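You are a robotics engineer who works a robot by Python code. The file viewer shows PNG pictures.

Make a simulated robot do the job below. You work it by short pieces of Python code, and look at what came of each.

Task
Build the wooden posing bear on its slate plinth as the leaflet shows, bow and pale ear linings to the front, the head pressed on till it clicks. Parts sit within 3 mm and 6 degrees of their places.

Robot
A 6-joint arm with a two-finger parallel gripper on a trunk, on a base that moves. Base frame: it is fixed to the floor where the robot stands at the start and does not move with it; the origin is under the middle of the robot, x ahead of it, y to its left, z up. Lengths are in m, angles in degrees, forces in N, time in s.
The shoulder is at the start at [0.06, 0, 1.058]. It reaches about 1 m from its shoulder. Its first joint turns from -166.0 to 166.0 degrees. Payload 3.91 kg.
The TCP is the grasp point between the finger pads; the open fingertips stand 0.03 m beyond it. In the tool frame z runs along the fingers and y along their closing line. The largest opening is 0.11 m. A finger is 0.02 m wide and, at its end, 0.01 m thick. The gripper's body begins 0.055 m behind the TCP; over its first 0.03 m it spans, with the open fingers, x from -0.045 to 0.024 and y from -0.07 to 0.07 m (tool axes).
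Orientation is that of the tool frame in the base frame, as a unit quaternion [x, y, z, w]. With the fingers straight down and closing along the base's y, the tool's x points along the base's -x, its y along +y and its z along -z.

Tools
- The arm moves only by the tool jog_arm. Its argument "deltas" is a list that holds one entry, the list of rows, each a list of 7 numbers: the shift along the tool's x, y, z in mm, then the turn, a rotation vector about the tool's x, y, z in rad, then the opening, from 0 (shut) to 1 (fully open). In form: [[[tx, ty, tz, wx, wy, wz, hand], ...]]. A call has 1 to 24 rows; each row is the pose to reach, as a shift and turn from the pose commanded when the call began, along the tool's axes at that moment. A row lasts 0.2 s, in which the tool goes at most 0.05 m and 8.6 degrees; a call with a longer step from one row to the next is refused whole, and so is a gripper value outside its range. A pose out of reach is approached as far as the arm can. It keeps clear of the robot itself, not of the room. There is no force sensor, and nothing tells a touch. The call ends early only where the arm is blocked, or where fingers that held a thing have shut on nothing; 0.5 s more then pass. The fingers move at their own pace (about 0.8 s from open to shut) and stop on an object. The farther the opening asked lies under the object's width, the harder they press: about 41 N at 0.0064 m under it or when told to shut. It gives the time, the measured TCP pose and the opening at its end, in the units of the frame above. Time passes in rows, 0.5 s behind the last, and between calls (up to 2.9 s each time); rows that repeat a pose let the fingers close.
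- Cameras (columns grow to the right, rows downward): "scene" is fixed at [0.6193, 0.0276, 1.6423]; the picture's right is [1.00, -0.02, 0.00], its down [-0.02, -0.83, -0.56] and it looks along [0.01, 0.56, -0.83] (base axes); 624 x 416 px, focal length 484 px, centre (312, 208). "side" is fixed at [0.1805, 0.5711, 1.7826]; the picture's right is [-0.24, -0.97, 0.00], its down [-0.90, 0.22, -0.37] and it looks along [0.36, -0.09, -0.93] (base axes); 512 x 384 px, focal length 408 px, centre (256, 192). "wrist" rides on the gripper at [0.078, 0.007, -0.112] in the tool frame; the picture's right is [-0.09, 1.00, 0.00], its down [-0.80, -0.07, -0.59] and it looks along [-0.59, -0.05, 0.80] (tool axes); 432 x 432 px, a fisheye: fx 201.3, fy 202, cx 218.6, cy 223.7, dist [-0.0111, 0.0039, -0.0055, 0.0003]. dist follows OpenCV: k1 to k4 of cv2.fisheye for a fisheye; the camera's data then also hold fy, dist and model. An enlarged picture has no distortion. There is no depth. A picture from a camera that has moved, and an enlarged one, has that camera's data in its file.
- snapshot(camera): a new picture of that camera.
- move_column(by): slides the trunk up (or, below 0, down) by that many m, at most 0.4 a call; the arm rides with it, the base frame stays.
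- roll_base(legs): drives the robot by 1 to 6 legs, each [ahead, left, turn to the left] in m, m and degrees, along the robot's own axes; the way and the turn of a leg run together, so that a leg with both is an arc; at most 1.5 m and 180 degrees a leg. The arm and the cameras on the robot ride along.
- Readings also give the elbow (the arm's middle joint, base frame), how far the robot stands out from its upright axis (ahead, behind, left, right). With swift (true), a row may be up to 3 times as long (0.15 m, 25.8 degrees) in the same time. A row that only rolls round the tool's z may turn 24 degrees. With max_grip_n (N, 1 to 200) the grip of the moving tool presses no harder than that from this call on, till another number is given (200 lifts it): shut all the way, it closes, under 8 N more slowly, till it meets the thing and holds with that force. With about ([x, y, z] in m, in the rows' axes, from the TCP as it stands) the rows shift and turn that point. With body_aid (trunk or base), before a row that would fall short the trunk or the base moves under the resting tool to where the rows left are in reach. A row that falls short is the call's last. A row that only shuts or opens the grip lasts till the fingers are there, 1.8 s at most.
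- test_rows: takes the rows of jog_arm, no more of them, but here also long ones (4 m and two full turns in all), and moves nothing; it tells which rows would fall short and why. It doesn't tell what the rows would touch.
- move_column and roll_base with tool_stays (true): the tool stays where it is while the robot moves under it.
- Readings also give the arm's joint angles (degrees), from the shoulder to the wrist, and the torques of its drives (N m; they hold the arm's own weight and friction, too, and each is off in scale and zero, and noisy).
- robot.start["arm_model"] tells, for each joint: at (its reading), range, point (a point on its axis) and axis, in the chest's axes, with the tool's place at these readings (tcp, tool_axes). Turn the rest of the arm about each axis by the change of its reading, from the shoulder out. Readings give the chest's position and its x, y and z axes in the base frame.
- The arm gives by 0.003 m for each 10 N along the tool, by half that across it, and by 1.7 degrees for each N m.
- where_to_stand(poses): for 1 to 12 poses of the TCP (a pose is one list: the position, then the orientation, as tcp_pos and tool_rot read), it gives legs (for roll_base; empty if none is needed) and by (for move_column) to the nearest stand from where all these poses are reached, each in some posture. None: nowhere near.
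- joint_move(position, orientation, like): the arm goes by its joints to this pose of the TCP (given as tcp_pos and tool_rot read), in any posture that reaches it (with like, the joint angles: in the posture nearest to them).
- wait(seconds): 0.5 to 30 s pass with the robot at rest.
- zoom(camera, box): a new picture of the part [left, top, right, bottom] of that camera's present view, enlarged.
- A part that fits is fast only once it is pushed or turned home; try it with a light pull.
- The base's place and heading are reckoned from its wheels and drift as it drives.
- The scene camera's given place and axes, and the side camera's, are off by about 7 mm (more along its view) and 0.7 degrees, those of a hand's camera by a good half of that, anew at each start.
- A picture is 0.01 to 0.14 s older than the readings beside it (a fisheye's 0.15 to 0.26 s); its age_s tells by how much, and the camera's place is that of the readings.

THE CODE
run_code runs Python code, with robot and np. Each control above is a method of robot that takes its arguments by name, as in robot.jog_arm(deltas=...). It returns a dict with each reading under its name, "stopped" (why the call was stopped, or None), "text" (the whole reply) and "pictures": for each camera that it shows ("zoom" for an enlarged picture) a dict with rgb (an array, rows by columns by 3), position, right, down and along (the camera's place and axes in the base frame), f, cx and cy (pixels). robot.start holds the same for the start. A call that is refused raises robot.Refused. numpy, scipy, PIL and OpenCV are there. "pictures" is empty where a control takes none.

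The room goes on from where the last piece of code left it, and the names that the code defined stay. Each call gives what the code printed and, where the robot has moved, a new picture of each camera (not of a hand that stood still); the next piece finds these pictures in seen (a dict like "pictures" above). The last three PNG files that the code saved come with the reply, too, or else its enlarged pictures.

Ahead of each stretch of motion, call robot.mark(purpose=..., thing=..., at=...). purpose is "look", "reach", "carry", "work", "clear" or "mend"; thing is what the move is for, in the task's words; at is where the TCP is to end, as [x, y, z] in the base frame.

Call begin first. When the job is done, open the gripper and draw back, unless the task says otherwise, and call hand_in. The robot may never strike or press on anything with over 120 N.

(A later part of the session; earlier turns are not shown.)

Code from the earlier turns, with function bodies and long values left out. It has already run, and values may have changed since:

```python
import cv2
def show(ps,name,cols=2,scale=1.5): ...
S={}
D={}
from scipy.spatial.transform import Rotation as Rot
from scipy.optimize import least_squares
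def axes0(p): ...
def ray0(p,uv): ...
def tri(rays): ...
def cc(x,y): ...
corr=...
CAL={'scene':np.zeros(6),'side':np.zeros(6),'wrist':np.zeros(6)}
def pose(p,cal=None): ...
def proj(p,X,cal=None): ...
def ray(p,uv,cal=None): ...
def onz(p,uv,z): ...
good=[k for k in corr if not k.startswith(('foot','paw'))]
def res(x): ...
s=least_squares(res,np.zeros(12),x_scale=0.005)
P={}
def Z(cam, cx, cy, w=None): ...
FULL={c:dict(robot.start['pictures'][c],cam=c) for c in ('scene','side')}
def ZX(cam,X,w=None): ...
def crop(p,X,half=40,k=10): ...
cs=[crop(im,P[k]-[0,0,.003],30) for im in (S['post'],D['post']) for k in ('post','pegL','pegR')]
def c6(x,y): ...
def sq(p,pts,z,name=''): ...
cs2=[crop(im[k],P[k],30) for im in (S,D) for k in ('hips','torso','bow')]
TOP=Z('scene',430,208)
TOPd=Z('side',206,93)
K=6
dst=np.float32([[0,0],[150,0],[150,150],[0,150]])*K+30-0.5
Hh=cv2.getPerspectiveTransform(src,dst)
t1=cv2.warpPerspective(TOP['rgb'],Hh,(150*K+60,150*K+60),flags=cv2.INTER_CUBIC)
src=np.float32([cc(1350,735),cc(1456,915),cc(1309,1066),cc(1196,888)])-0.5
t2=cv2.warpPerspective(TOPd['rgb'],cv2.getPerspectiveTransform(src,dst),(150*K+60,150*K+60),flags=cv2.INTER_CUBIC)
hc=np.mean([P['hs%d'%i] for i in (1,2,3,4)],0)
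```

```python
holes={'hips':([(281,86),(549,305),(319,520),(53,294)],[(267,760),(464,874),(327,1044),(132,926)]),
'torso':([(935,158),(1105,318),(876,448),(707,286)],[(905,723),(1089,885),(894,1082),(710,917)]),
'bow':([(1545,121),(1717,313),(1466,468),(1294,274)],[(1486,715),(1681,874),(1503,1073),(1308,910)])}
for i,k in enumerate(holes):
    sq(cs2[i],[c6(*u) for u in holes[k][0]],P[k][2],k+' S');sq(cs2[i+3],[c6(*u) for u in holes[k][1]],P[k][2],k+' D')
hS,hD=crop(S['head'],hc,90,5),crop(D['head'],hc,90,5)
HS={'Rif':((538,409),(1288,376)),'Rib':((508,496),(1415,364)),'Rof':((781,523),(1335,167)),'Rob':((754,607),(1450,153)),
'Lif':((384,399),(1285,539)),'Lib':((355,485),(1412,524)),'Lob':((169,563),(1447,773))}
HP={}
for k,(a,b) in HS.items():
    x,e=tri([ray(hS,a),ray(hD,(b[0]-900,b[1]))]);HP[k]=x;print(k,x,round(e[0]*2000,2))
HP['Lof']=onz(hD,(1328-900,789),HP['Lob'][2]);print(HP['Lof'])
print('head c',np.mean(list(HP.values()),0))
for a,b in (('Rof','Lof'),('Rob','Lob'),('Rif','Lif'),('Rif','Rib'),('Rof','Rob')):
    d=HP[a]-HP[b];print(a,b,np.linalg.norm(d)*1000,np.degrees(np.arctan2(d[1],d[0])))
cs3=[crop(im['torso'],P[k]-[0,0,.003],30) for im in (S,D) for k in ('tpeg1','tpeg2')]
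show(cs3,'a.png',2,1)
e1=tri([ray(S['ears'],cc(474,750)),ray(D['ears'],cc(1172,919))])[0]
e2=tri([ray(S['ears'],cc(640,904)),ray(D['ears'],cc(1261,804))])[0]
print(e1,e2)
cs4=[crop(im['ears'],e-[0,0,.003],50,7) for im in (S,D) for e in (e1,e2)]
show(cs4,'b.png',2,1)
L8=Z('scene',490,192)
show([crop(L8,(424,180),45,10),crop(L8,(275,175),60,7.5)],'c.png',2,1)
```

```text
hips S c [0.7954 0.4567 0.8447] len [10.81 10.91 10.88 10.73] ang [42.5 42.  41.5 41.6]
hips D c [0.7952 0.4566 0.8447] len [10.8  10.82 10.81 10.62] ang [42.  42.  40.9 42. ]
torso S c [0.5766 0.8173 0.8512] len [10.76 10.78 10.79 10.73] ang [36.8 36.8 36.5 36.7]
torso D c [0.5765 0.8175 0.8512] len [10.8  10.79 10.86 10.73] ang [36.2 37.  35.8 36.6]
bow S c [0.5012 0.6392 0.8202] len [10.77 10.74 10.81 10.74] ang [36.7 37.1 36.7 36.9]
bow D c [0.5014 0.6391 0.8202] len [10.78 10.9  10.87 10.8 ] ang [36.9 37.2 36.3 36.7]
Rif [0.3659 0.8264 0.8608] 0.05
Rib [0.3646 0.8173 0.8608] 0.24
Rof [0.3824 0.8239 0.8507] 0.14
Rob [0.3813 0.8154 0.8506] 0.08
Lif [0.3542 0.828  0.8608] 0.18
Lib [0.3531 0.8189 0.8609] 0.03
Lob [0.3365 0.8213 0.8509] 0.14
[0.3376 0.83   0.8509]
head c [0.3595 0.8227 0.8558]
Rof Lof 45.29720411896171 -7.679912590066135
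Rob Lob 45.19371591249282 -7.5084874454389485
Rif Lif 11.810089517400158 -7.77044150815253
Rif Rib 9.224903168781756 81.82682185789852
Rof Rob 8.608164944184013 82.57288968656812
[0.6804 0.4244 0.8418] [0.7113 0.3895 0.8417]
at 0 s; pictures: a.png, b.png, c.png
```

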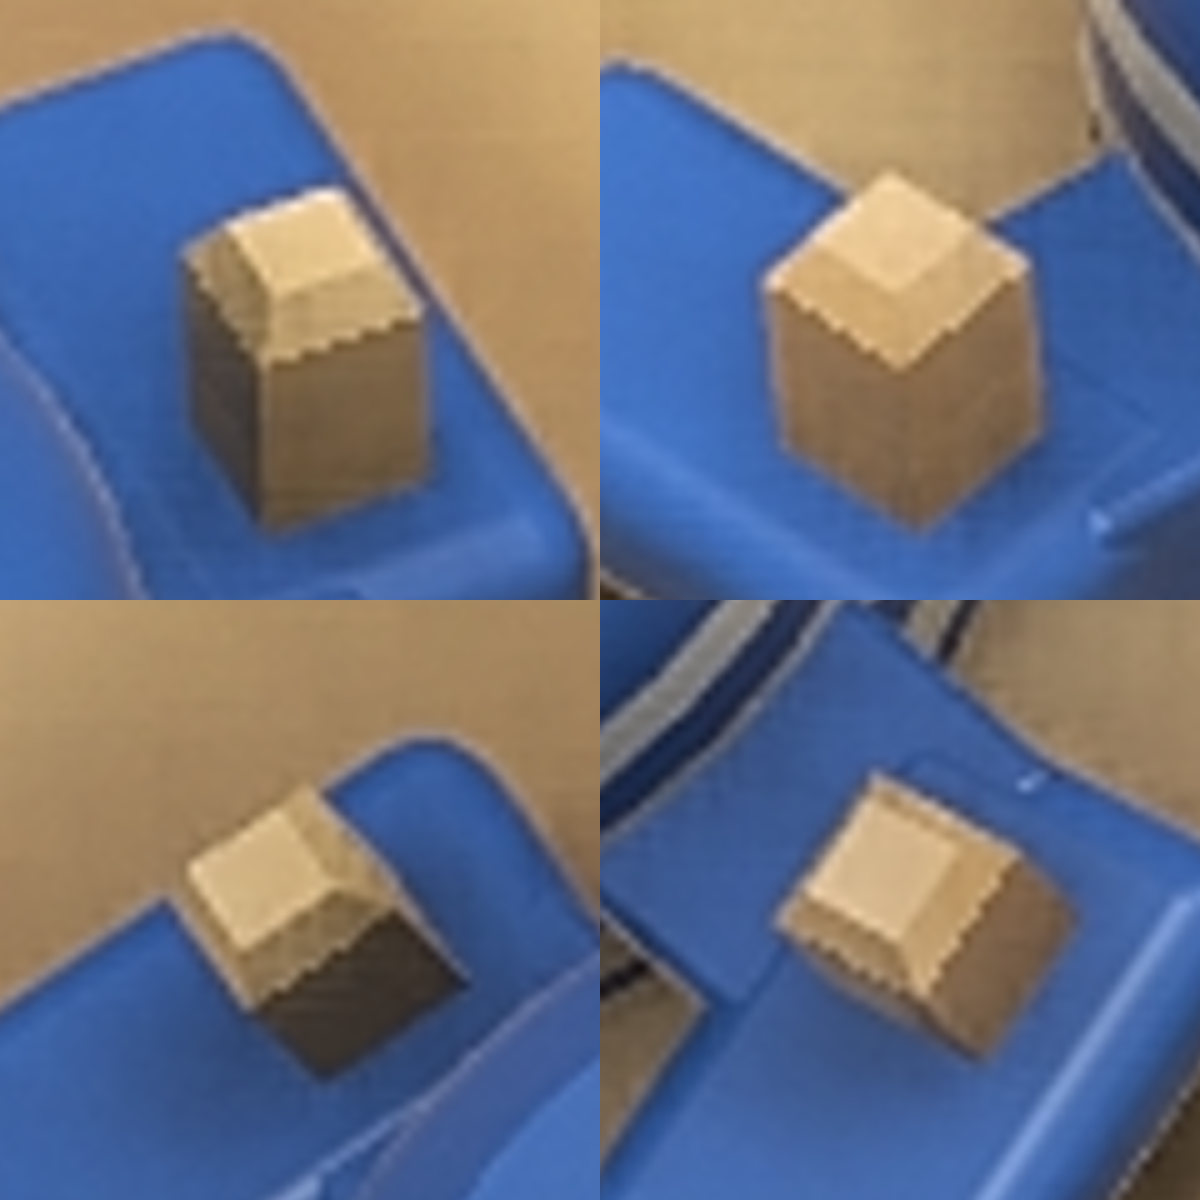

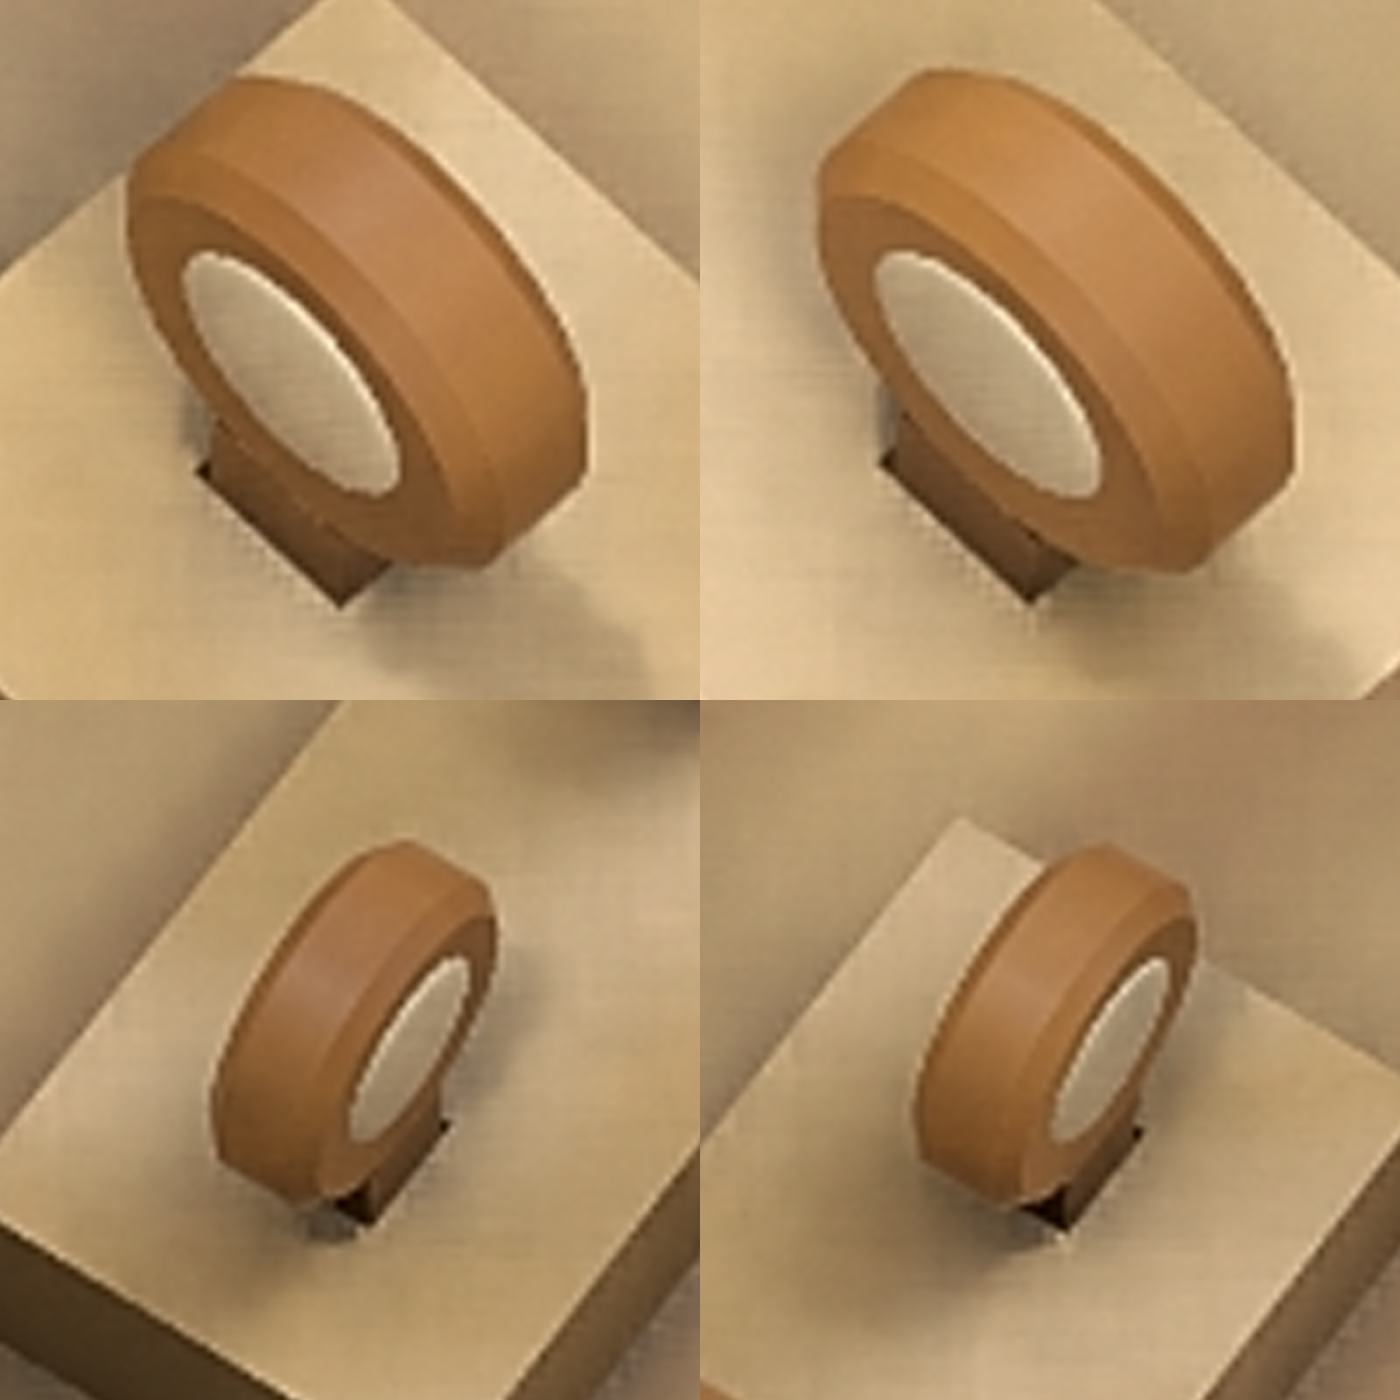

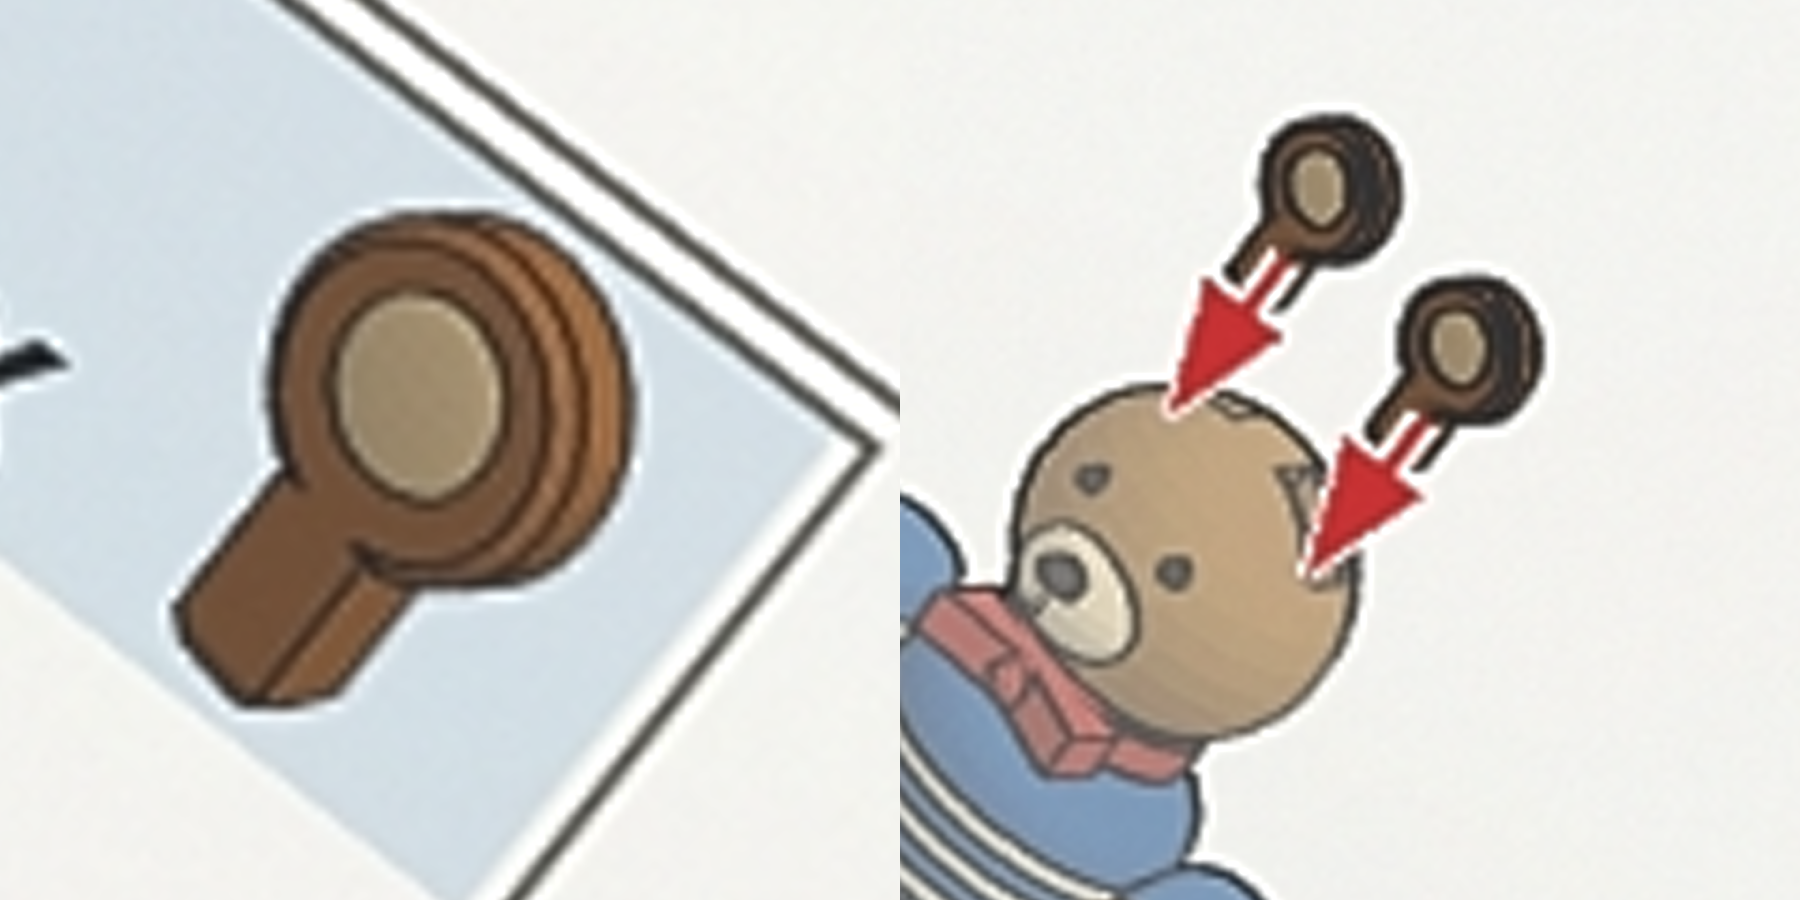

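```python
from scipy.ndimage import map_coordinates, gaussian_filter
def Rz(a): return Rot.from_euler('z',a,degrees=True).as_matrix()
def frame(v,n):
    R=Rz(v[n+'.a'])
    if n+'.rx' in v: R=R@Rot.from_rotvec(np.radians([v[n+'.rx'],v[n+'.ry'],0])).as_matrix()
    t=np.array([v[n+'.x'],v[n+'.y'],v[n+'.z']])
    return lambda X:(np.asarray(X,float)@R.T+t)/1000
def seg(a,b,n=6,m=0.15):
    t=np.linspace(m,1-m,n)[:,None];return np.array(a,float)*(1-t)+np.array(b,float)*t
def rect(hx,hy,z,c=(0,0),a=0):
    Q=np.array([[hx,hy,0],[-hx,hy,0],[-hx,-hy,0],[hx,-hy,0]],float)@Rz(a).T+[c[0],c[1],z];return Q
def rsegs(Q,n=5,which=(0,1,2,3),m=.15): return [seg(Q[i],Q[(i+1)%4],n,m) for i in which]
def ell(a,b,z,c=(0,0),n=180,e=2):
    t=np.linspace(0,2*np.pi,n,endpoint=False)
    return np.stack([c[0]+a*np.sign(np.cos(t))*np.abs(np.cos(t))**(2/e),c[1]+b*np.sign(np.sin(t))*np.abs(np.sin(t))**(2/e),np.full(n,z)],1)
def gimg(p):
    if 'g' not in p: p['g']=np.stack([gaussian_filter(p['rgb'][...,c].astype(float),0.7) for c in range(3)],-1)
    return p['g']
def samp(p,uv):
    g=gimg(p);return np.stack([map_coordinates(g[...,c],[uv[...,1]-.5,uv[...,0]-.5],order=1,mode='nearest') for c in range(3)],-1)
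def hsv(c):
    return cv2.cvtColor((np.asarray(c,np.float32)/255).reshape(-1,1,3),cv2.COLOR_RGB2HSV).reshape(np.shape(c))
def isgreen(c):
    h=hsv(c);return (h[...,0]>90)&(h[...,0]<180)&(h[...,1]>0.15)
COL={'brown':lambda h:(h[...,0]>10)&(h[...,0]<38)&(h[...,1]>0.5),
     'blue':lambda h:(h[...,0]>200)&(h[...,0]<240)&(h[...,1]>0.42),
     'red':lambda h:((h[...,0]<12)|(h[...,0]>340))&(h[...,1]>0.45),
     'wood':lambda h:(h[...,0]>15)&(h[...,0]<65)&(h[...,1]>0.12)&(h[...,1]<0.58),
     'green':lambda h:(h[...,0]>90)&(h[...,0]<180)&(h[...,1]>0.15),
     'slate':lambda h:(h[...,0]>190)&(h[...,0]<250)&(h[...,1]<0.42)&(h[...,1]>0.08)}
# feature: dict(X=Nx3, kind='line'|'sil', cams=None, col=None, occ=[indices of features that hide it])
def F(X,kind='line',**k): return dict(X=X,kind=kind,**k)
def match(feats,pics,w,thr=4):
    out=[]
    for ip,p in enumerate(pics):
        H,W=p['rgb'].shape[:2]
        UV=[proj(p,f['X']) for f in feats]
        hull={}
        for i,f in enumerate(feats):
            if f.get('cams') is not None and p['cam'] not in f['cams']: continue
            if f.get('tags') is not None and p.get('tag') not in f['tags']: continue
            uv=UV[i]
            if f['kind']=='line':
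                t=np.gradient(uv,axis=0);t/=np.linalg.norm(t,axis=1)[:,None]+1e-12
                n=np.stack([t[:,1],-t[:,0]],1);i0=np.arange(len(uv));i1=i0;al=np.zeros(len(uv))
            elif f['kind']=='sil':
                h=cv2.convexHull(uv.astype(np.float32),returnPoints=False)[:,0];h=np.r_[h,h[0]]
                e=np.diff(uv[h],axis=0);L=np.linalg.norm(e,axis=1);cum=np.r_[0,np.cumsum(L)]
                s=np.linspace(0,cum[-1],f.get('n',80),endpoint=False);k=np.searchsorted(cum,s,side='right')-1
                i0=h[k];i1=h[k+1];al=(s-cum[k])/(L[k]+1e-12);t=e[k]/(L[k][:,None]+1e-12)
                n=np.stack([t[:,1],-t[:,0]],1)
                q=uv[i0];n*=np.sign(((q-uv[h].mean(0))*n).sum(1))[:,None]
            else: continue
            q=uv[i0]*(1-al[:,None])+uv[i1]*al[:,None]
            ok=(q[:,0]>4)&(q[:,0]<W-4)&(q[:,1]>4)&(q[:,1]<H-4)
            if not ok.any(): continue
            for nm in f.get('occ',[]):
                for j,fj in enumerate(feats):
                    if fj.get('name')==nm and j!=i:
                        if j not in hull: hull[j]=cv2.convexHull(UV[j].astype(np.float32))
                        ok&=np.array([cv2.pointPolygonTest(hull[j],(float(a),float(b)),True)<-2.5 for a,b in q])
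            for poly in p.get('mask',[]):
                ok&=np.array([cv2.pointPolygonTest(np.float32(poly),(float(a),float(b)),False)<0 for a,b in q])
            ww=w*p.get('ws',1)
            d=np.arange(-ww,ww+.01,.25)
            pts=q[:,None]+d[None,:,None]*n[:,None]
            tt=np.stack([-n[:,1],n[:,0]],1)[:,None]
            G=sum(samp(p,pts+.5*n[:,None]+s_*tt)-samp(p,pts-.5*n[:,None]+s_*tt) for s_ in (-1,0,1))/3
            G=np.linalg.norm(G,axis=-1)
            sc=G*np.exp(-.5*(d/(ww*.9))**2)
            if f.get('col'):
                sc=sc*COL[f['col']](hsv(samp(p,pts-2*p.get('ws',1)*n[:,None])))
            pk=np.zeros_like(G,bool);pk[:,1:-1]=(G[:,1:-1]>=G[:,:-2])&(G[:,1:-1]>=G[:,2:])
            sc=sc*pk
            k=np.clip(sc.argmax(1),2,len(d)-3);r=np.arange(len(k))
            ok&=(sc.max(1)>0)&(G[r,k]>thr)
            a,b,c=G[r,k-2],G[r,k],G[r,k+2]
            off=d[k]+np.clip(.5*.5*(a-c)/(a-2*b+c-1e-9),-.3,.3)
            o=q+off[:,None]*n
            if f.get('col')!='green' and not f.get('greenok'):
                ok&=~isgreen(samp(p,o+2.5*n))&~isgreen(samp(p,o-2.5*n))
            if ok.any(): out.append((ip,i,i0[ok],i1[ok],al[ok],n[ok],o[ok],f.get('w',1)*p.get('w',1)))
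    return out
def setcal(v):
    for c in ('scene','side','wrist'):
        if c+'.0' in v: CAL[c]=np.array([v['%s.%d'%(c,i)] for i in range(6)])/1000
def fit(model,v,free,pics,ws=(6,4,2.5,2),prior={},extra=None,verbose=True,fs=0.4):
    v=dict(v)
    for w in ws:
        setcal(v)
        M=match(model(v),pics,w)
        def res(x,raw=False):
            u=dict(v);u.update(zip(free,x));setcal(u);fe=model(u);r=[]
            ps=[pose(p) for p in pics]
            for ip,i,i0,i1,al,n,o,wt in M:
                X=fe[i]['X'];X=X[i0]*(1-al[:,None])+X[i1]*al[:,None]
                p=pics[ip];Y=(X-ps[ip][1])@ps[ip][0]
                q=p['f']*Y[:,:2]/Y[:,2:]+[p['cx'],p['cy']]
                r.append(((q-o)*n).sum(1)*wt)
            r=np.concatenate(r)
            if raw: return r
            r=np.sign(r)*np.sqrt(np.log1p((r/fs)**2))
            pr=[(u[k]-m)/s for k,(m,s) in prior.items()]
            return np.r_[r,pr,extra(u) if extra else []]
        x0=np.array([v[k] for k in free],float)
        def jac(dx):
            f0=res(x0+dx);return np.stack([(res(x0+dx+1e-3*e)-f0)/1e-3 for e in np.eye(len(free))],1)
        s=least_squares(lambda dx:res(x0+dx),np.zeros(len(free)),jac=jac,max_nfev=12)
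        v.update(zip(free,x0+s.x))
    r=res(x0+s.x,True);setcal(v)
    sd=np.sqrt(np.diag(np.linalg.pinv(s.jac.T@s.jac)))
    if verbose: print('n',len(r),'med',round(np.median(abs(r)),2),' '.join('%s=%.2f(%.2f)'%(k,v[k],e) for k,e in zip(free,sd)))
    fit.M=M
    return v
def overlay(feats,pics,M=None,k=2,box=None):
    outs=[]
    for ip,p in enumerate(pics):
        if box is None:
            im=cv2.resize(p['rgb'],None,fx=k,fy=k,interpolation=cv2.INTER_CUBIC);o0=np.zeros(2);kk=k
        else:
            c,rad,size=box
            half=int(rad*p['f']/((np.array(c)-pose(p)[1])@pose(p)[0][:,2]));kk=size/(2*half)
            q=crop(p,np.array(c),half,kk);im=q['rgb'].copy();o0=np.array([p['cx']-q['cx']/kk,p['cy']-q['cy']/kk])
        T=lambda uv:np.clip(np.round(((uv-o0)*kk-.5)*16),-1e7,1e7).astype(np.int32)
        for f in feats:
            if f.get('cams') is not None and p['cam'] not in f['cams']: continue
            if f['kind']=='hid': continue
            uv=proj(p,f['X'])
            if f['kind']!='line': uv=cv2.convexHull(uv.astype(np.float32))[:,0]
            cv2.polylines(im,[T(uv)],f['kind']!='line',(0,255,0),1,cv2.LINE_AA,4)
        for m in (M or []):
            if m[0]==ip:
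                for o in T(m[6]): cv2.circle(im,(int(o[0]),int(o[1])),24,(255,0,255),-1,cv2.LINE_AA,4)
        outs.append(im)
    return outs
# part frames: x = bear's back, y = left seen from the front; origin bottom centre (plinth: top, under the post)
def pegf(T,c,a,h,z0,ht,hs,ch=2,**k):
    return [F(T(s),**k) for s in rsegs(rect(ht,ht,z0+h,c,a),4,m=.2)]+[F(T(np.r_[rect(ht,ht,z0+h,c,a),rect(hs,hs,z0+h-ch,c,a),rect(hs,hs,z0,c,a)]),'sil',n=int(20+h/2),name='peg',col='wood',**k)]
def m_plinth(v,post=True,pegs=(1,-1),**k):
    T=frame(v,'pl');fe=[]
    if post: fe+=pegf(T,(0,0),0,v['post.h'],0,v['post.t'],v['post.s'],**k)
    for s in pegs: fe+=pegf(T,(v['peg.x'],s*v['peg.y']),-s*v['peg.a'],v['peg.h'],0,v['peg.t'],v['peg.s'],**k)
    Q=rect(v['pl.hx'],v['pl.hy'],-0.4,(v['pl.c'],0))
    k=dict(k);k['occ']=['peg']+k.get('occ',[])
    fe+=[F(T(s),cams=['scene'],**k) for s in rsegs(Q,30,(0,3),.04)]
    fe+=[F(T(s),cams=['side'],**k) for s in rsegs(Q,30,(2,3),.04)]
    return fe
def m_hips(v):
    T=frame(v,'hips');h=v['hips.h']
    fe=[F(T(s)) for s in rsegs(rect(v['hole'],v['hole'],h))]
    a,b=v['hips.ra'],v['hips.rb']
    fe.append(F(T(np.r_[ell(a-1,b-1,h),ell(a-.3,b-.3,h-.3),ell(a,b,h-1),ell(a+v['hips.d'],b+v['hips.d'],v['hips.z1']),ell(a-v['hips.e'],b-v['hips.e'],0)]),'sil',col='brown',name='hips'))
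    return fe
def m_bow(v):
    T=frame(v,'bow');h=v['bow.h'];r=v['bow.r']
    fe=[F(T(s)) for s in rsegs(rect(v['hole'],v['hole'],h))]
    fe.append(F(T(np.r_[ell(r-.5,r-.5,h),ell(r,r,h-.5),ell(r,r,.5),ell(r-.5,r-.5,0)]),'sil',col='red',occ=['wing'],name='bow'))
    fe.append(F(T(np.r_[rect(7,18,0,(-25,0)),rect(7,18,9,(-25,0))]),'hid',name='wing'))
    return fe
def m_torso(v):
    T=frame(v,'torso');h=v['torso.h']
    fe=[F(T(s)) for s in rsegs(rect(v['hole'],v['hole'],h))]
    fe.append(F(T(ell(v['torso.rt'],v['torso.rt'],h,n=40))))
    for s in (1,-1): fe+=pegf(T,(v['tp.x'],s*v['tp.y']),-s*v['tp.a'],v['tp.h'],v['tp.z'],v['tp.t'],v['tp.s'])
    return fe
def m_rack(v):
    T=frame(v,'rack');Q=rect(v['rack.hx'],v['rack.hy'],0)
    return [F(T(s),cams=['scene']) for s in rsegs(Q,20,(1,2),.05)]+[F(T(s),cams=['side']) for s in rsegs(Q,20,(0,1),.05)]+[F(T(s),w=.6) for s in rsegs(Q,12,(0,2,3),.05)]
V={'pl.x':616.4,'pl.y':529.5,'pl.z':834,'pl.a':37.3,'pl.hx':75,'pl.hy':75,'pl.c':-36.5,'post.h':104.7,'post.t':3.8,'post.s':5,
'peg.x':-48.3,'peg.y':30,'peg.a':32,'peg.h':14,'peg.t':2.8,'peg.s':4,'hole':5.4,
'hips.x':795.3,'hips.y':456.6,'hips.z':813,'hips.a':41.8,'hips.h':31.7,'hips.ra':29,'hips.rb':29,'hips.d':0,'hips.z1':8,'hips.e':3,
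'bow.x':501.3,'bow.y':639.1,'bow.z':813,'bow.a':36.8,'bow.h':7.2,'bow.r':20,
'torso.x':576.5,'torso.y':817.4,'torso.z':813,'torso.a':-53.5,'torso.h':38.2,'torso.rt':20,'tp.x':0,'tp.y':42.8,'tp.a':10,'tp.h':13,'tp.z':10.4,'tp.t':2.3,'tp.s':3.5,
'rack.x':695.9,'rack.y':406.8,'rack.z':826.8,'rack.a':41.5,'rack.hx':18,'rack.hy':40.5}
for c in ('scene','side'):
    for i in range(6): V['%s.%d'%(c,i)]=CAL[c][i]*1000
def tagd(fe,t):
    for f in fe: f['tags']=[t]
    return fe
pics=[]
for t,X in (('pl',[.62,.53,.87]),('pl',[.54,.53,.834]),('pl',[.62,.46,.834]),('hips',P['hips']),('bow',P['bow']),('torso',P['torso']-[0,0,.01]),('rack',[.696,.407,.827])):
    for c in ('scene','side'):
        p=ZX(c,X);p['tag']=t;pics.append(p)
PICS0=pics
def m_all(v): return tagd(m_plinth(v),'pl')+tagd(m_hips(v),'hips')+tagd(m_bow(v),'bow')+tagd(m_torso(v),'torso')+tagd(m_rack(v),'rack')
import time;t0=time.time()
free=[k for k in V if not k.startswith(('scene','side')) and k not in('torso.z','hips.z')]
V=fit(m_all,V,free,pics,ws=(6,3))
print(time.time()-t0)
ov=overlay(m_all(V),pics,fit.M,1.5)
show([ov[0],ov[1],ov[6],ov[7]],'a.png',2,1);show(ov[8:12],'b.png',2,1)
```

```text
n 1779 med 0.15 pl.x=616.27(0.01) pl.y=529.65(0.01) pl.z=835.29(0.04) pl.a=37.27(0.01) pl.hx=104.94(219.69) pl.hy=75.40(0.04) pl.c=-66.23(219.69) post.h=103.16(0.07) post.t=3.85(0.03) post.s=5.10(0.01) peg.x=-48.29(0.02) peg.y=30.02(0.01) peg.a=32.14(0.21) peg.h=12.56(0.05) peg.t=2.81(0.01) peg.s=4.02(0.01) hole=5.36(0.02) hips.x=795.40(0.03) hips.y=456.62(0.03) hips.a=41.72(0.62) hips.h=31.59(0.07) hips.ra=28.41(0.04) hips.rb=28.23(0.04) hips.d=-0.10(0.07) hips.z1=5.88(0.21) hips.e=2.97(0.06) bow.x=501.31(0.03) bow.y=639.09(0.03) bow.z=811.41(0.09) bow.a=36.74(0.64) bow.h=8.64(0.12) bow.r=20.09(0.03) torso.x=576.59(0.02)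 torso.y=817.61(0.03) torso.a=-53.72(0.03) torso.h=37.87(0.05) torso.rt=19.21(0.02) tp.x=-0.04(0.04) tp.y=42.95(0.02) tp.a=11.80(0.64) tp.h=11.27(0.10) tp.z=12.32(0.10) tp.t=2.28(0.03) tp.s=3.54(0.03) rack.x=695.85(0.03) rack.y=406.74(0.03) rack.z=826.92(0.08) rack.a=41.54(0.05) rack.hx=18.26(0.03) rack.hy=40.59(0.03)
6.436002254486084
at 0 s; pictures: a.png, b.png
```

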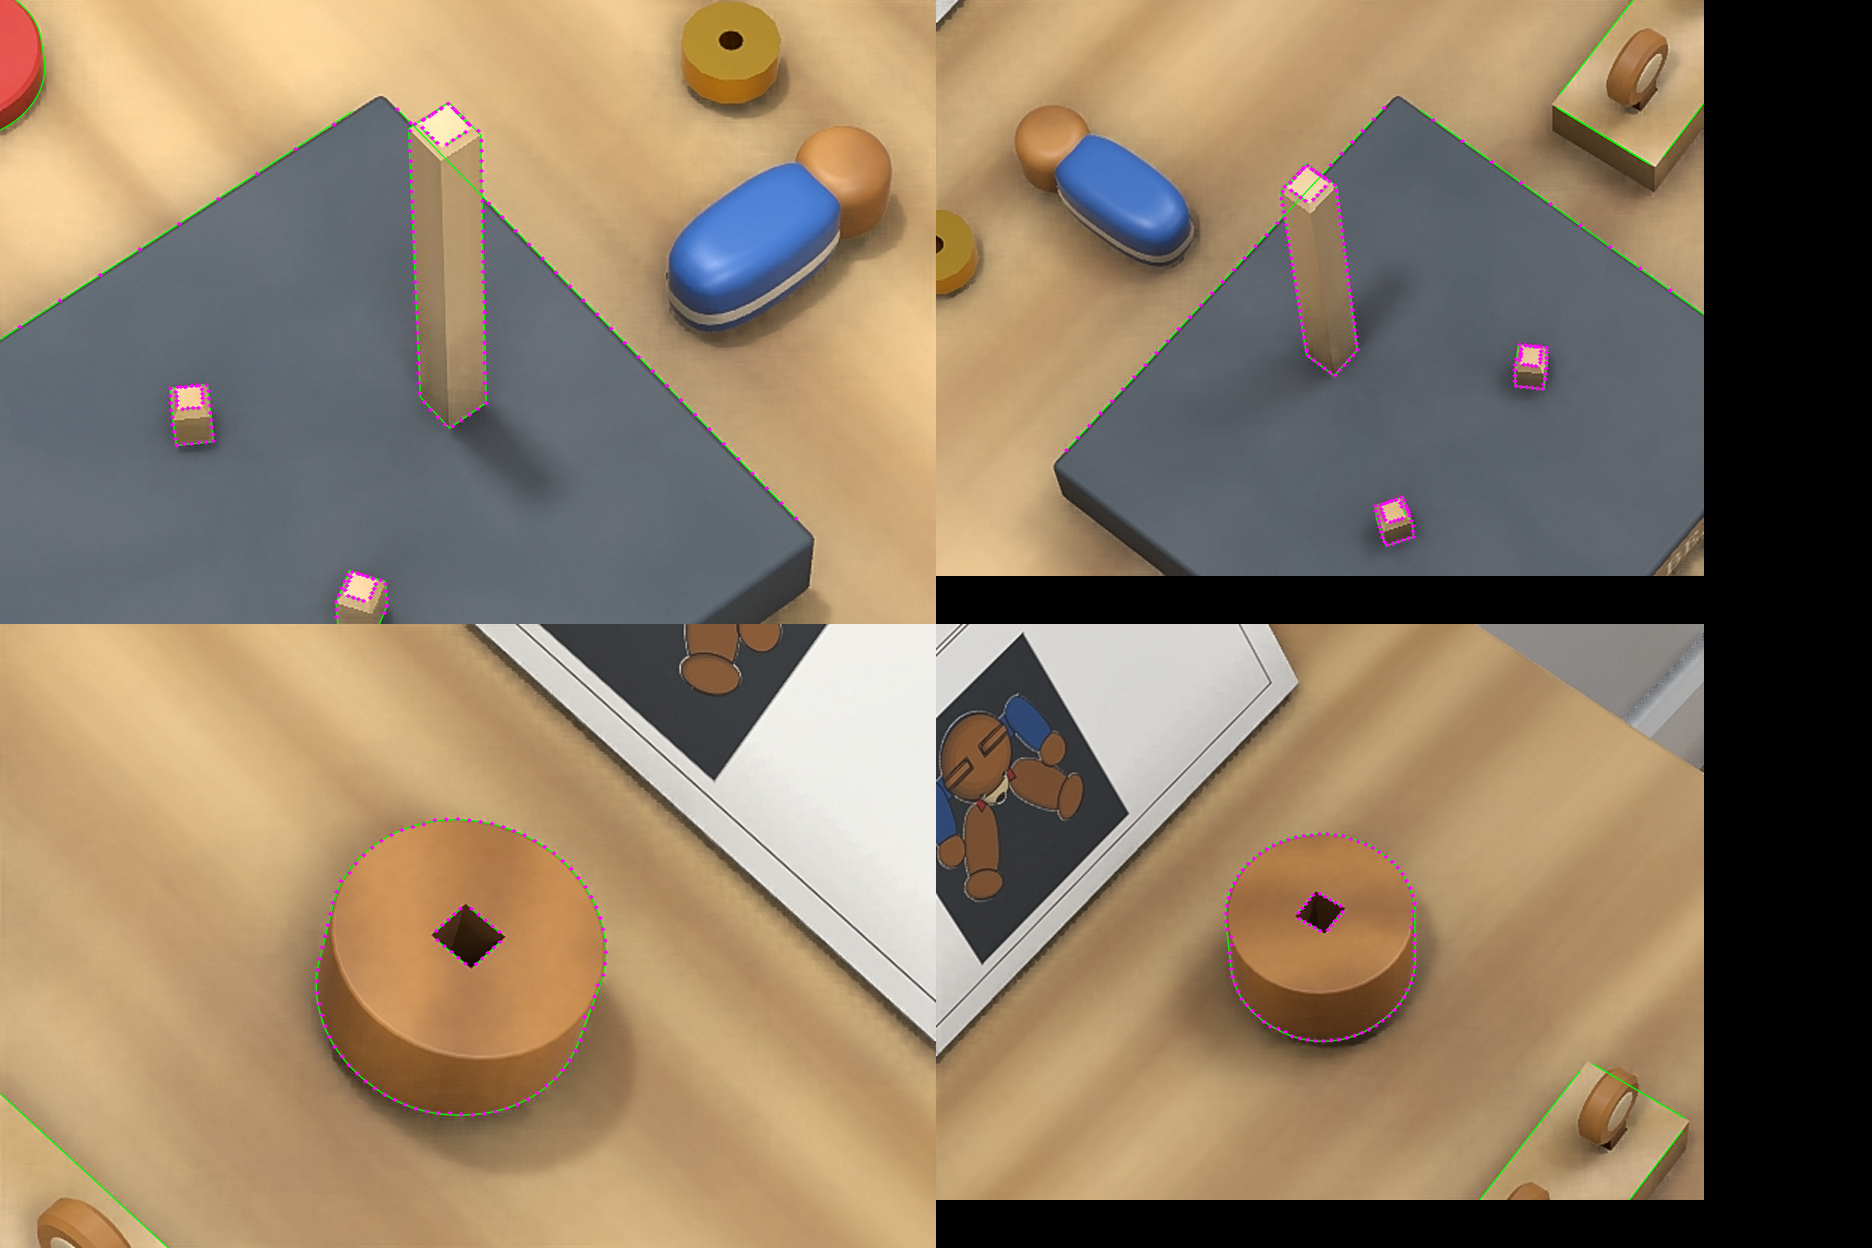

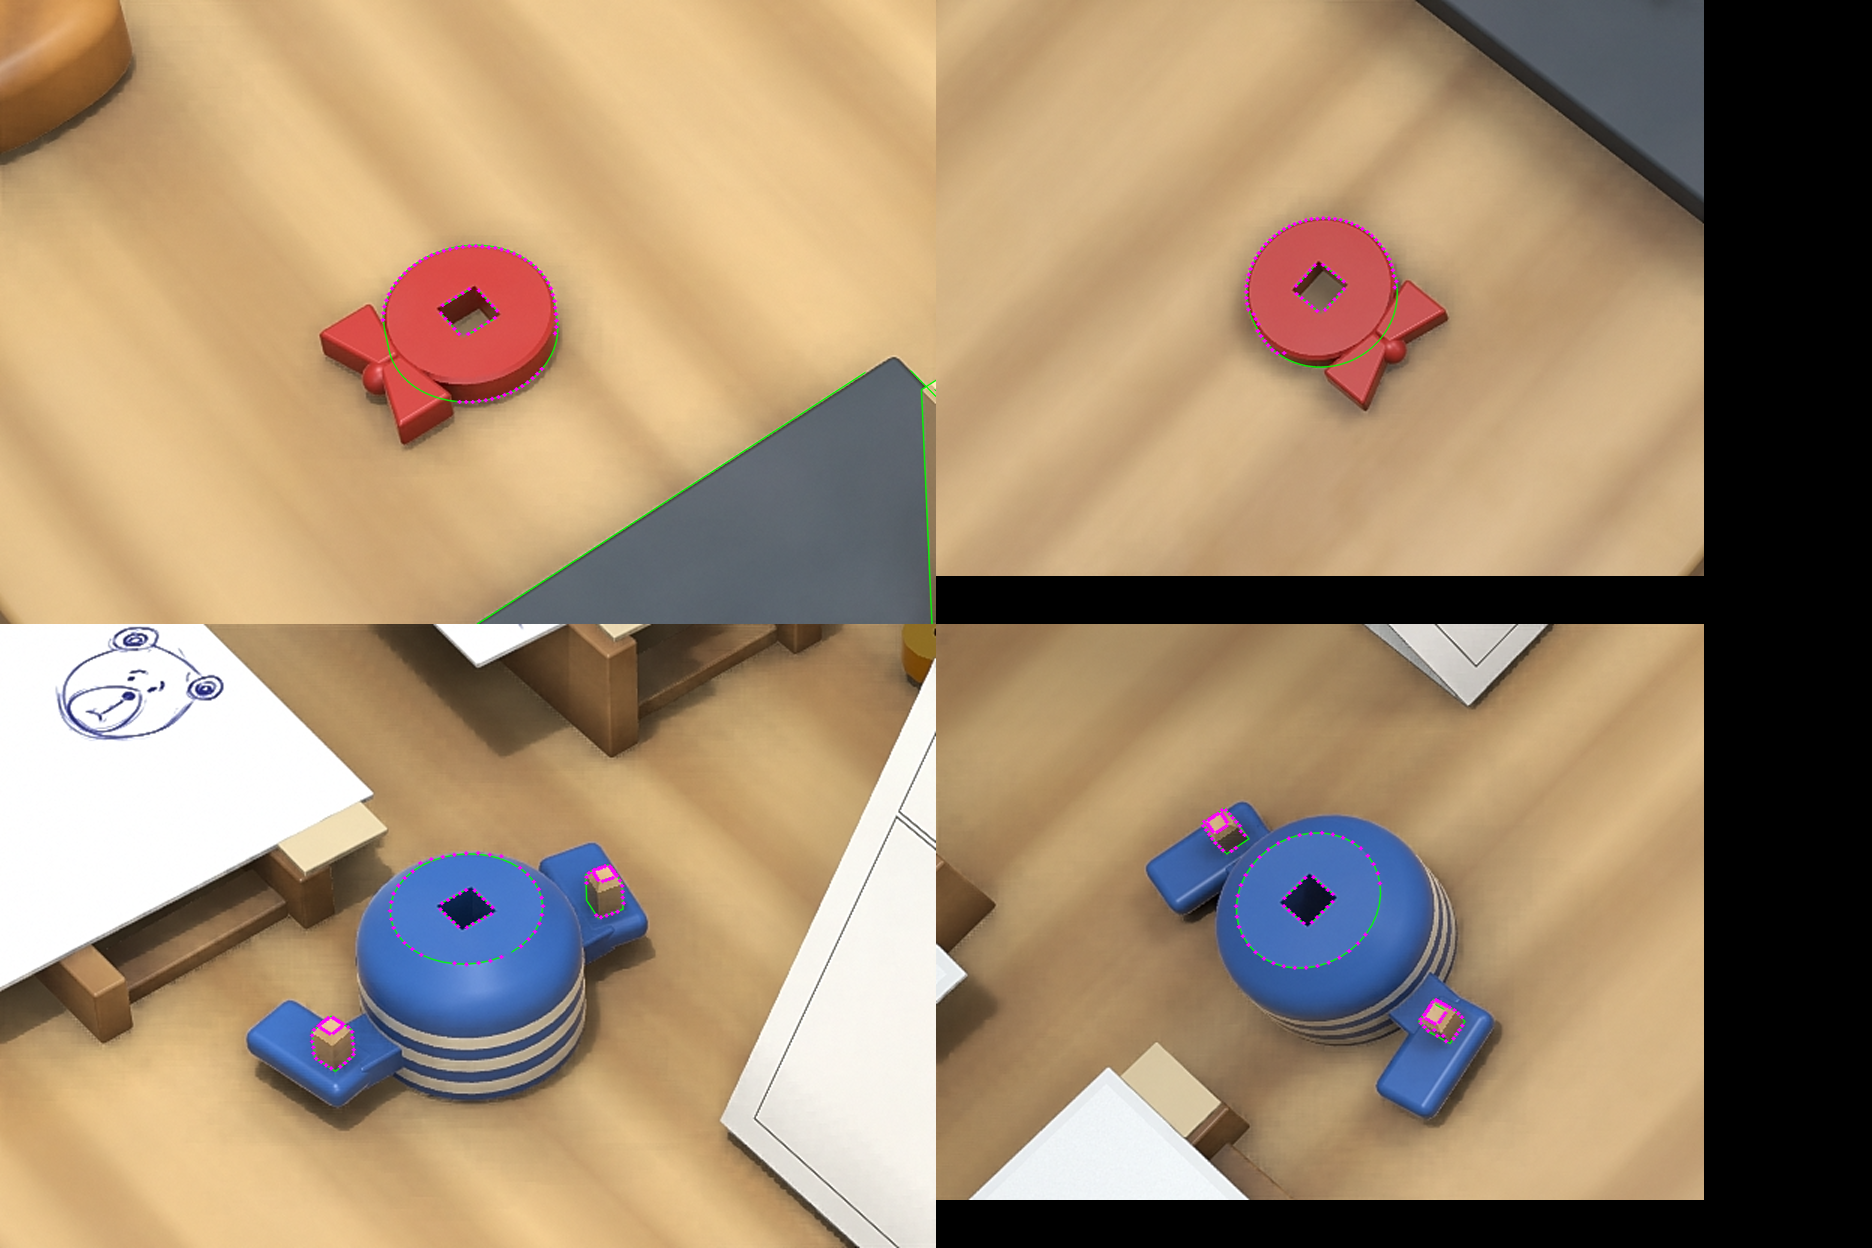

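```python
V['pl.c']=V['pl.c']+V['pl.hx']-75.4;V['pl.hx']=75.4
def blob(a,b,e,h,zc,p,q,cx=0,nz=14,n=72,pb=None):
    base=ell(a,b,0,n=n,e=e);out=[]
    for t in np.linspace(0,np.pi/2,nz):
        out.append(base*max(np.cos(t),0)**(2/q)+[cx,0,zc+(h-zc)*np.sin(t)**(2/p)])
    for t in (.4,.7,1):
        out.append(base*(1-pb*t**2.5)+[cx,0,zc*(1-t)])
    return np.concatenate(out)
def bl(v,k,cx=0): return blob(v[k+'.ra'],v[k+'.rb'],v[k+'.e'],v[k+'.h'],v[k+'.zc'],v[k+'.p'],v[k+'.q'],cx,pb=v[k+'.pb']/10)
def m_leg(v,n):
    T=frame(v,n)
    return [F(T(bl(v,'th')),'sil',col='brown',name=n+'th',occ=[n+'ft']),F(T(bl(v,'ft',v['ft.x'])),'sil',col='brown',name=n+'ft',occ=[n+'th'])]
def m_arm(v,n):
    T=frame(v,n)
    return [F(T(bl(v,'sl')),'sil',col='blue',name=n+'sl',occ=[n+'pw']),F(T(bl(v,'pw',v['pw.x'])),'sil',col='brown',name=n+'pw',occ=[n+'sl'])]
def addshape(k,*vals): V.update({k+'.'+s:x for s,x in zip(('ra','rb','e','h','zc','p','q','pb'),vals)})
addshape('th',26,13.3,2.6,26,10,3,3,1);addshape('ft',9.5,15,2,48,20,3,3,1);V['ft.x']=-28
addshape('sl',22,11,2.6,22,8,3,3,1);addshape('pw',10.5,10.5,2,20,8,3,3,1);V['pw.x']=-26
def place(n,tip,a,d):
    c=P[tip][:2]*1000+d*Rz(a)[:2,0];V.update({n+'.x':c[0],n+'.y':c[1],n+'.z':812.7,n+'.a':a})
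place('leg1','foot1',37,28);place('leg2','foot2',37,28);place('arm1','pawR',27,26);place('arm2','pawL',217,26)
def ctr(n,dz=10,v=None):
    v=V if v is None else v
    return np.array([v[n+'.x'],v[n+'.y'],v[n+'.z']+dz])/1000
pics2=[]
for t in ('leg1','leg2','arm1','arm2'):
    for c in ('scene','side'):
        p=ZX(c,ctr(t));p['tag']=t;pics2.append(p)
def m_limbs(v): return sum([tagd(m_leg(v,n),n) for n in('leg1','leg2')]+[tagd(m_arm(v,n),n) for n in('arm1','arm2')],[])
fp=[n+'.'+s for n in ('leg1','leg2','arm1','arm2') for s in 'xya']
V=fit(m_limbs,V,fp,pics2,ws=(14,10,6),fs=2)
fs_=[k for k in V if k.split('.')[0] in('th','ft','sl','pw')]
PRI={k:(V[k],1 if k.split('.')[1] in('p','q','pb','e') else 3) for k in fs_}
V=fit(m_limbs,V,fp+fs_,pics2,ws=(8,5),prior=PRI,fs=1.5)
V=fit(m_limbs,V,fp+fs_+['leg2.z','arm2.z'],pics2,ws=(3,2),prior=PRI)
def ovs(model,pics,rad=.045,size=600,dz=15):
    fe=model(V);M=match(fe,pics,2)
    return [overlay([f for f in fe if p['tag'] in f['tags']],[p],[(0,)+m[1:] for m in M if m[0]==i],box=(ctr(p['tag'],dz),rad,size))[0] for i,p in enumerate(pics)]
ov=ovs(m_limbs,pics2)
show(ov[:4],'a.png',2,1);show(ov[4:],'b.png',2,1)
```

```text
n 786 med 1.65 leg1.x=631.40(0.11) leg1.y=370.84(0.11) leg1.a=31.76(0.33) leg2.x=391.44(0.11) leg2.y=716.60(0.13) leg2.a=38.90(0.38) arm1.x=722.13(0.12) arm1.y=326.63(0.11) arm1.a=25.76(0.32) arm2.x=686.52(0.14) arm2.y=578.94(0.15) arm2.a=216.98(0.43)
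n 828 med 0.36 leg1.x=630.25(0.25) leg1.y=369.21(0.15) leg1.a=29.93(0.21) leg2.x=390.29(0.23) leg2.y=715.21(0.19) leg2.a=39.48(0.23) arm1.x=723.11(0.22) arm1.y=326.59(0.12) arm1.a=23.67(0.20) arm2.x=685.27(0.21) arm2.y=577.32(0.17) arm2.a=218.22(0.23) th.ra=26.85(0.33) th.rb=14.17(0.10) th.e=2.61(0.07) th.h=26.55(0.87) th.zc=13.05(1.63) th.p=4.05(0.78) th.q=3.36(0.83) th.pb=0.54(0.08) ft.ra=9.57(0.20) ft.rb=15.94(0.14) ft.e=2.13(0.09) ft.h=44.95(1.07) ft.zc=21.63(2.15) ft.p=4.71(0.76) ft.q=3.21(0.83) ft.pb=1.40(0.10) ft.x=-26.50(0.30) sl.ra=21.38(0.32) sl.rb=10.32(0.15) sl.e=3.01(0.14) sl.h=19.24(1.71) sl.zc=16.77(0.68) sl.p=2.57(0.97) sl.q=2.97(0.97) sl.pb=3.24(0.22) pw.ra=11.46(0.22) pw.rb=11.45(0.15) pw.e=1.88(0.06) pw.h=20.72(0.97) pw.zc=8.84(1.16) pw.p=3.95(0.86) pw.q=3.24(0.90) pw.pb=1.38(0.13) pw.x=-26.49(0.27)
n 769 med 0.18 leg1.x=630.20(0.11) leg1.y=369.18(0.06) leg1.a=29.92(0.07) leg2.x=390.22(0.10) leg2.y=715.08(0.08) leg2.a=39.52(0.07) arm1.x=723.00(0.07) arm1.y=326.46(0.04) arm1.a=23.50(0.07) arm2.x=685.36(0.06) arm2.y=577.55(0.06) arm2.a=217.97(0.07) th.ra=26.75(0.13) th.rb=14.14(0.03) th.e=2.61(0.02) th.h=24.70(0.41) th.zc=13.98(0.98) th.p=5.13(0.73) th.q=3.56(0.56) th.pb=0.48(0.03) ft.ra=9.72(0.07) ft.rb=15.84(0.05) ft.e=2.13(0.03) ft.h=43.27(0.57) ft.zc=16.97(1.18) ft.p=7.03(0.67) ft.q=3.45(0.61) ft.pb=1.29(0.04) ft.x=-26.37(0.13) sl.ra=22.34(0.11) sl.rb=11.01(0.05) sl.e=2.74(0.03) sl.h=21.25(1.45) sl.zc=14.71(0.25) sl.p=2.07(0.31) sl.q=2.59(0.83) sl.pb=3.22(0.07) pw.ra=11.39(0.08) pw.rb=11.31(0.06) pw.e=1.93(0.02) pw.h=20.23(0.45) pw.zc=6.25(0.33) pw.p=5.84(0.62) pw.q=3.75(0.65) pw.pb=1.73(0.09) pw.x=-26.26(0.08) leg2.z=813.42(0.06) arm2.z=812.45(0.07)
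at 0 s; pictures: a.png, b.png
```

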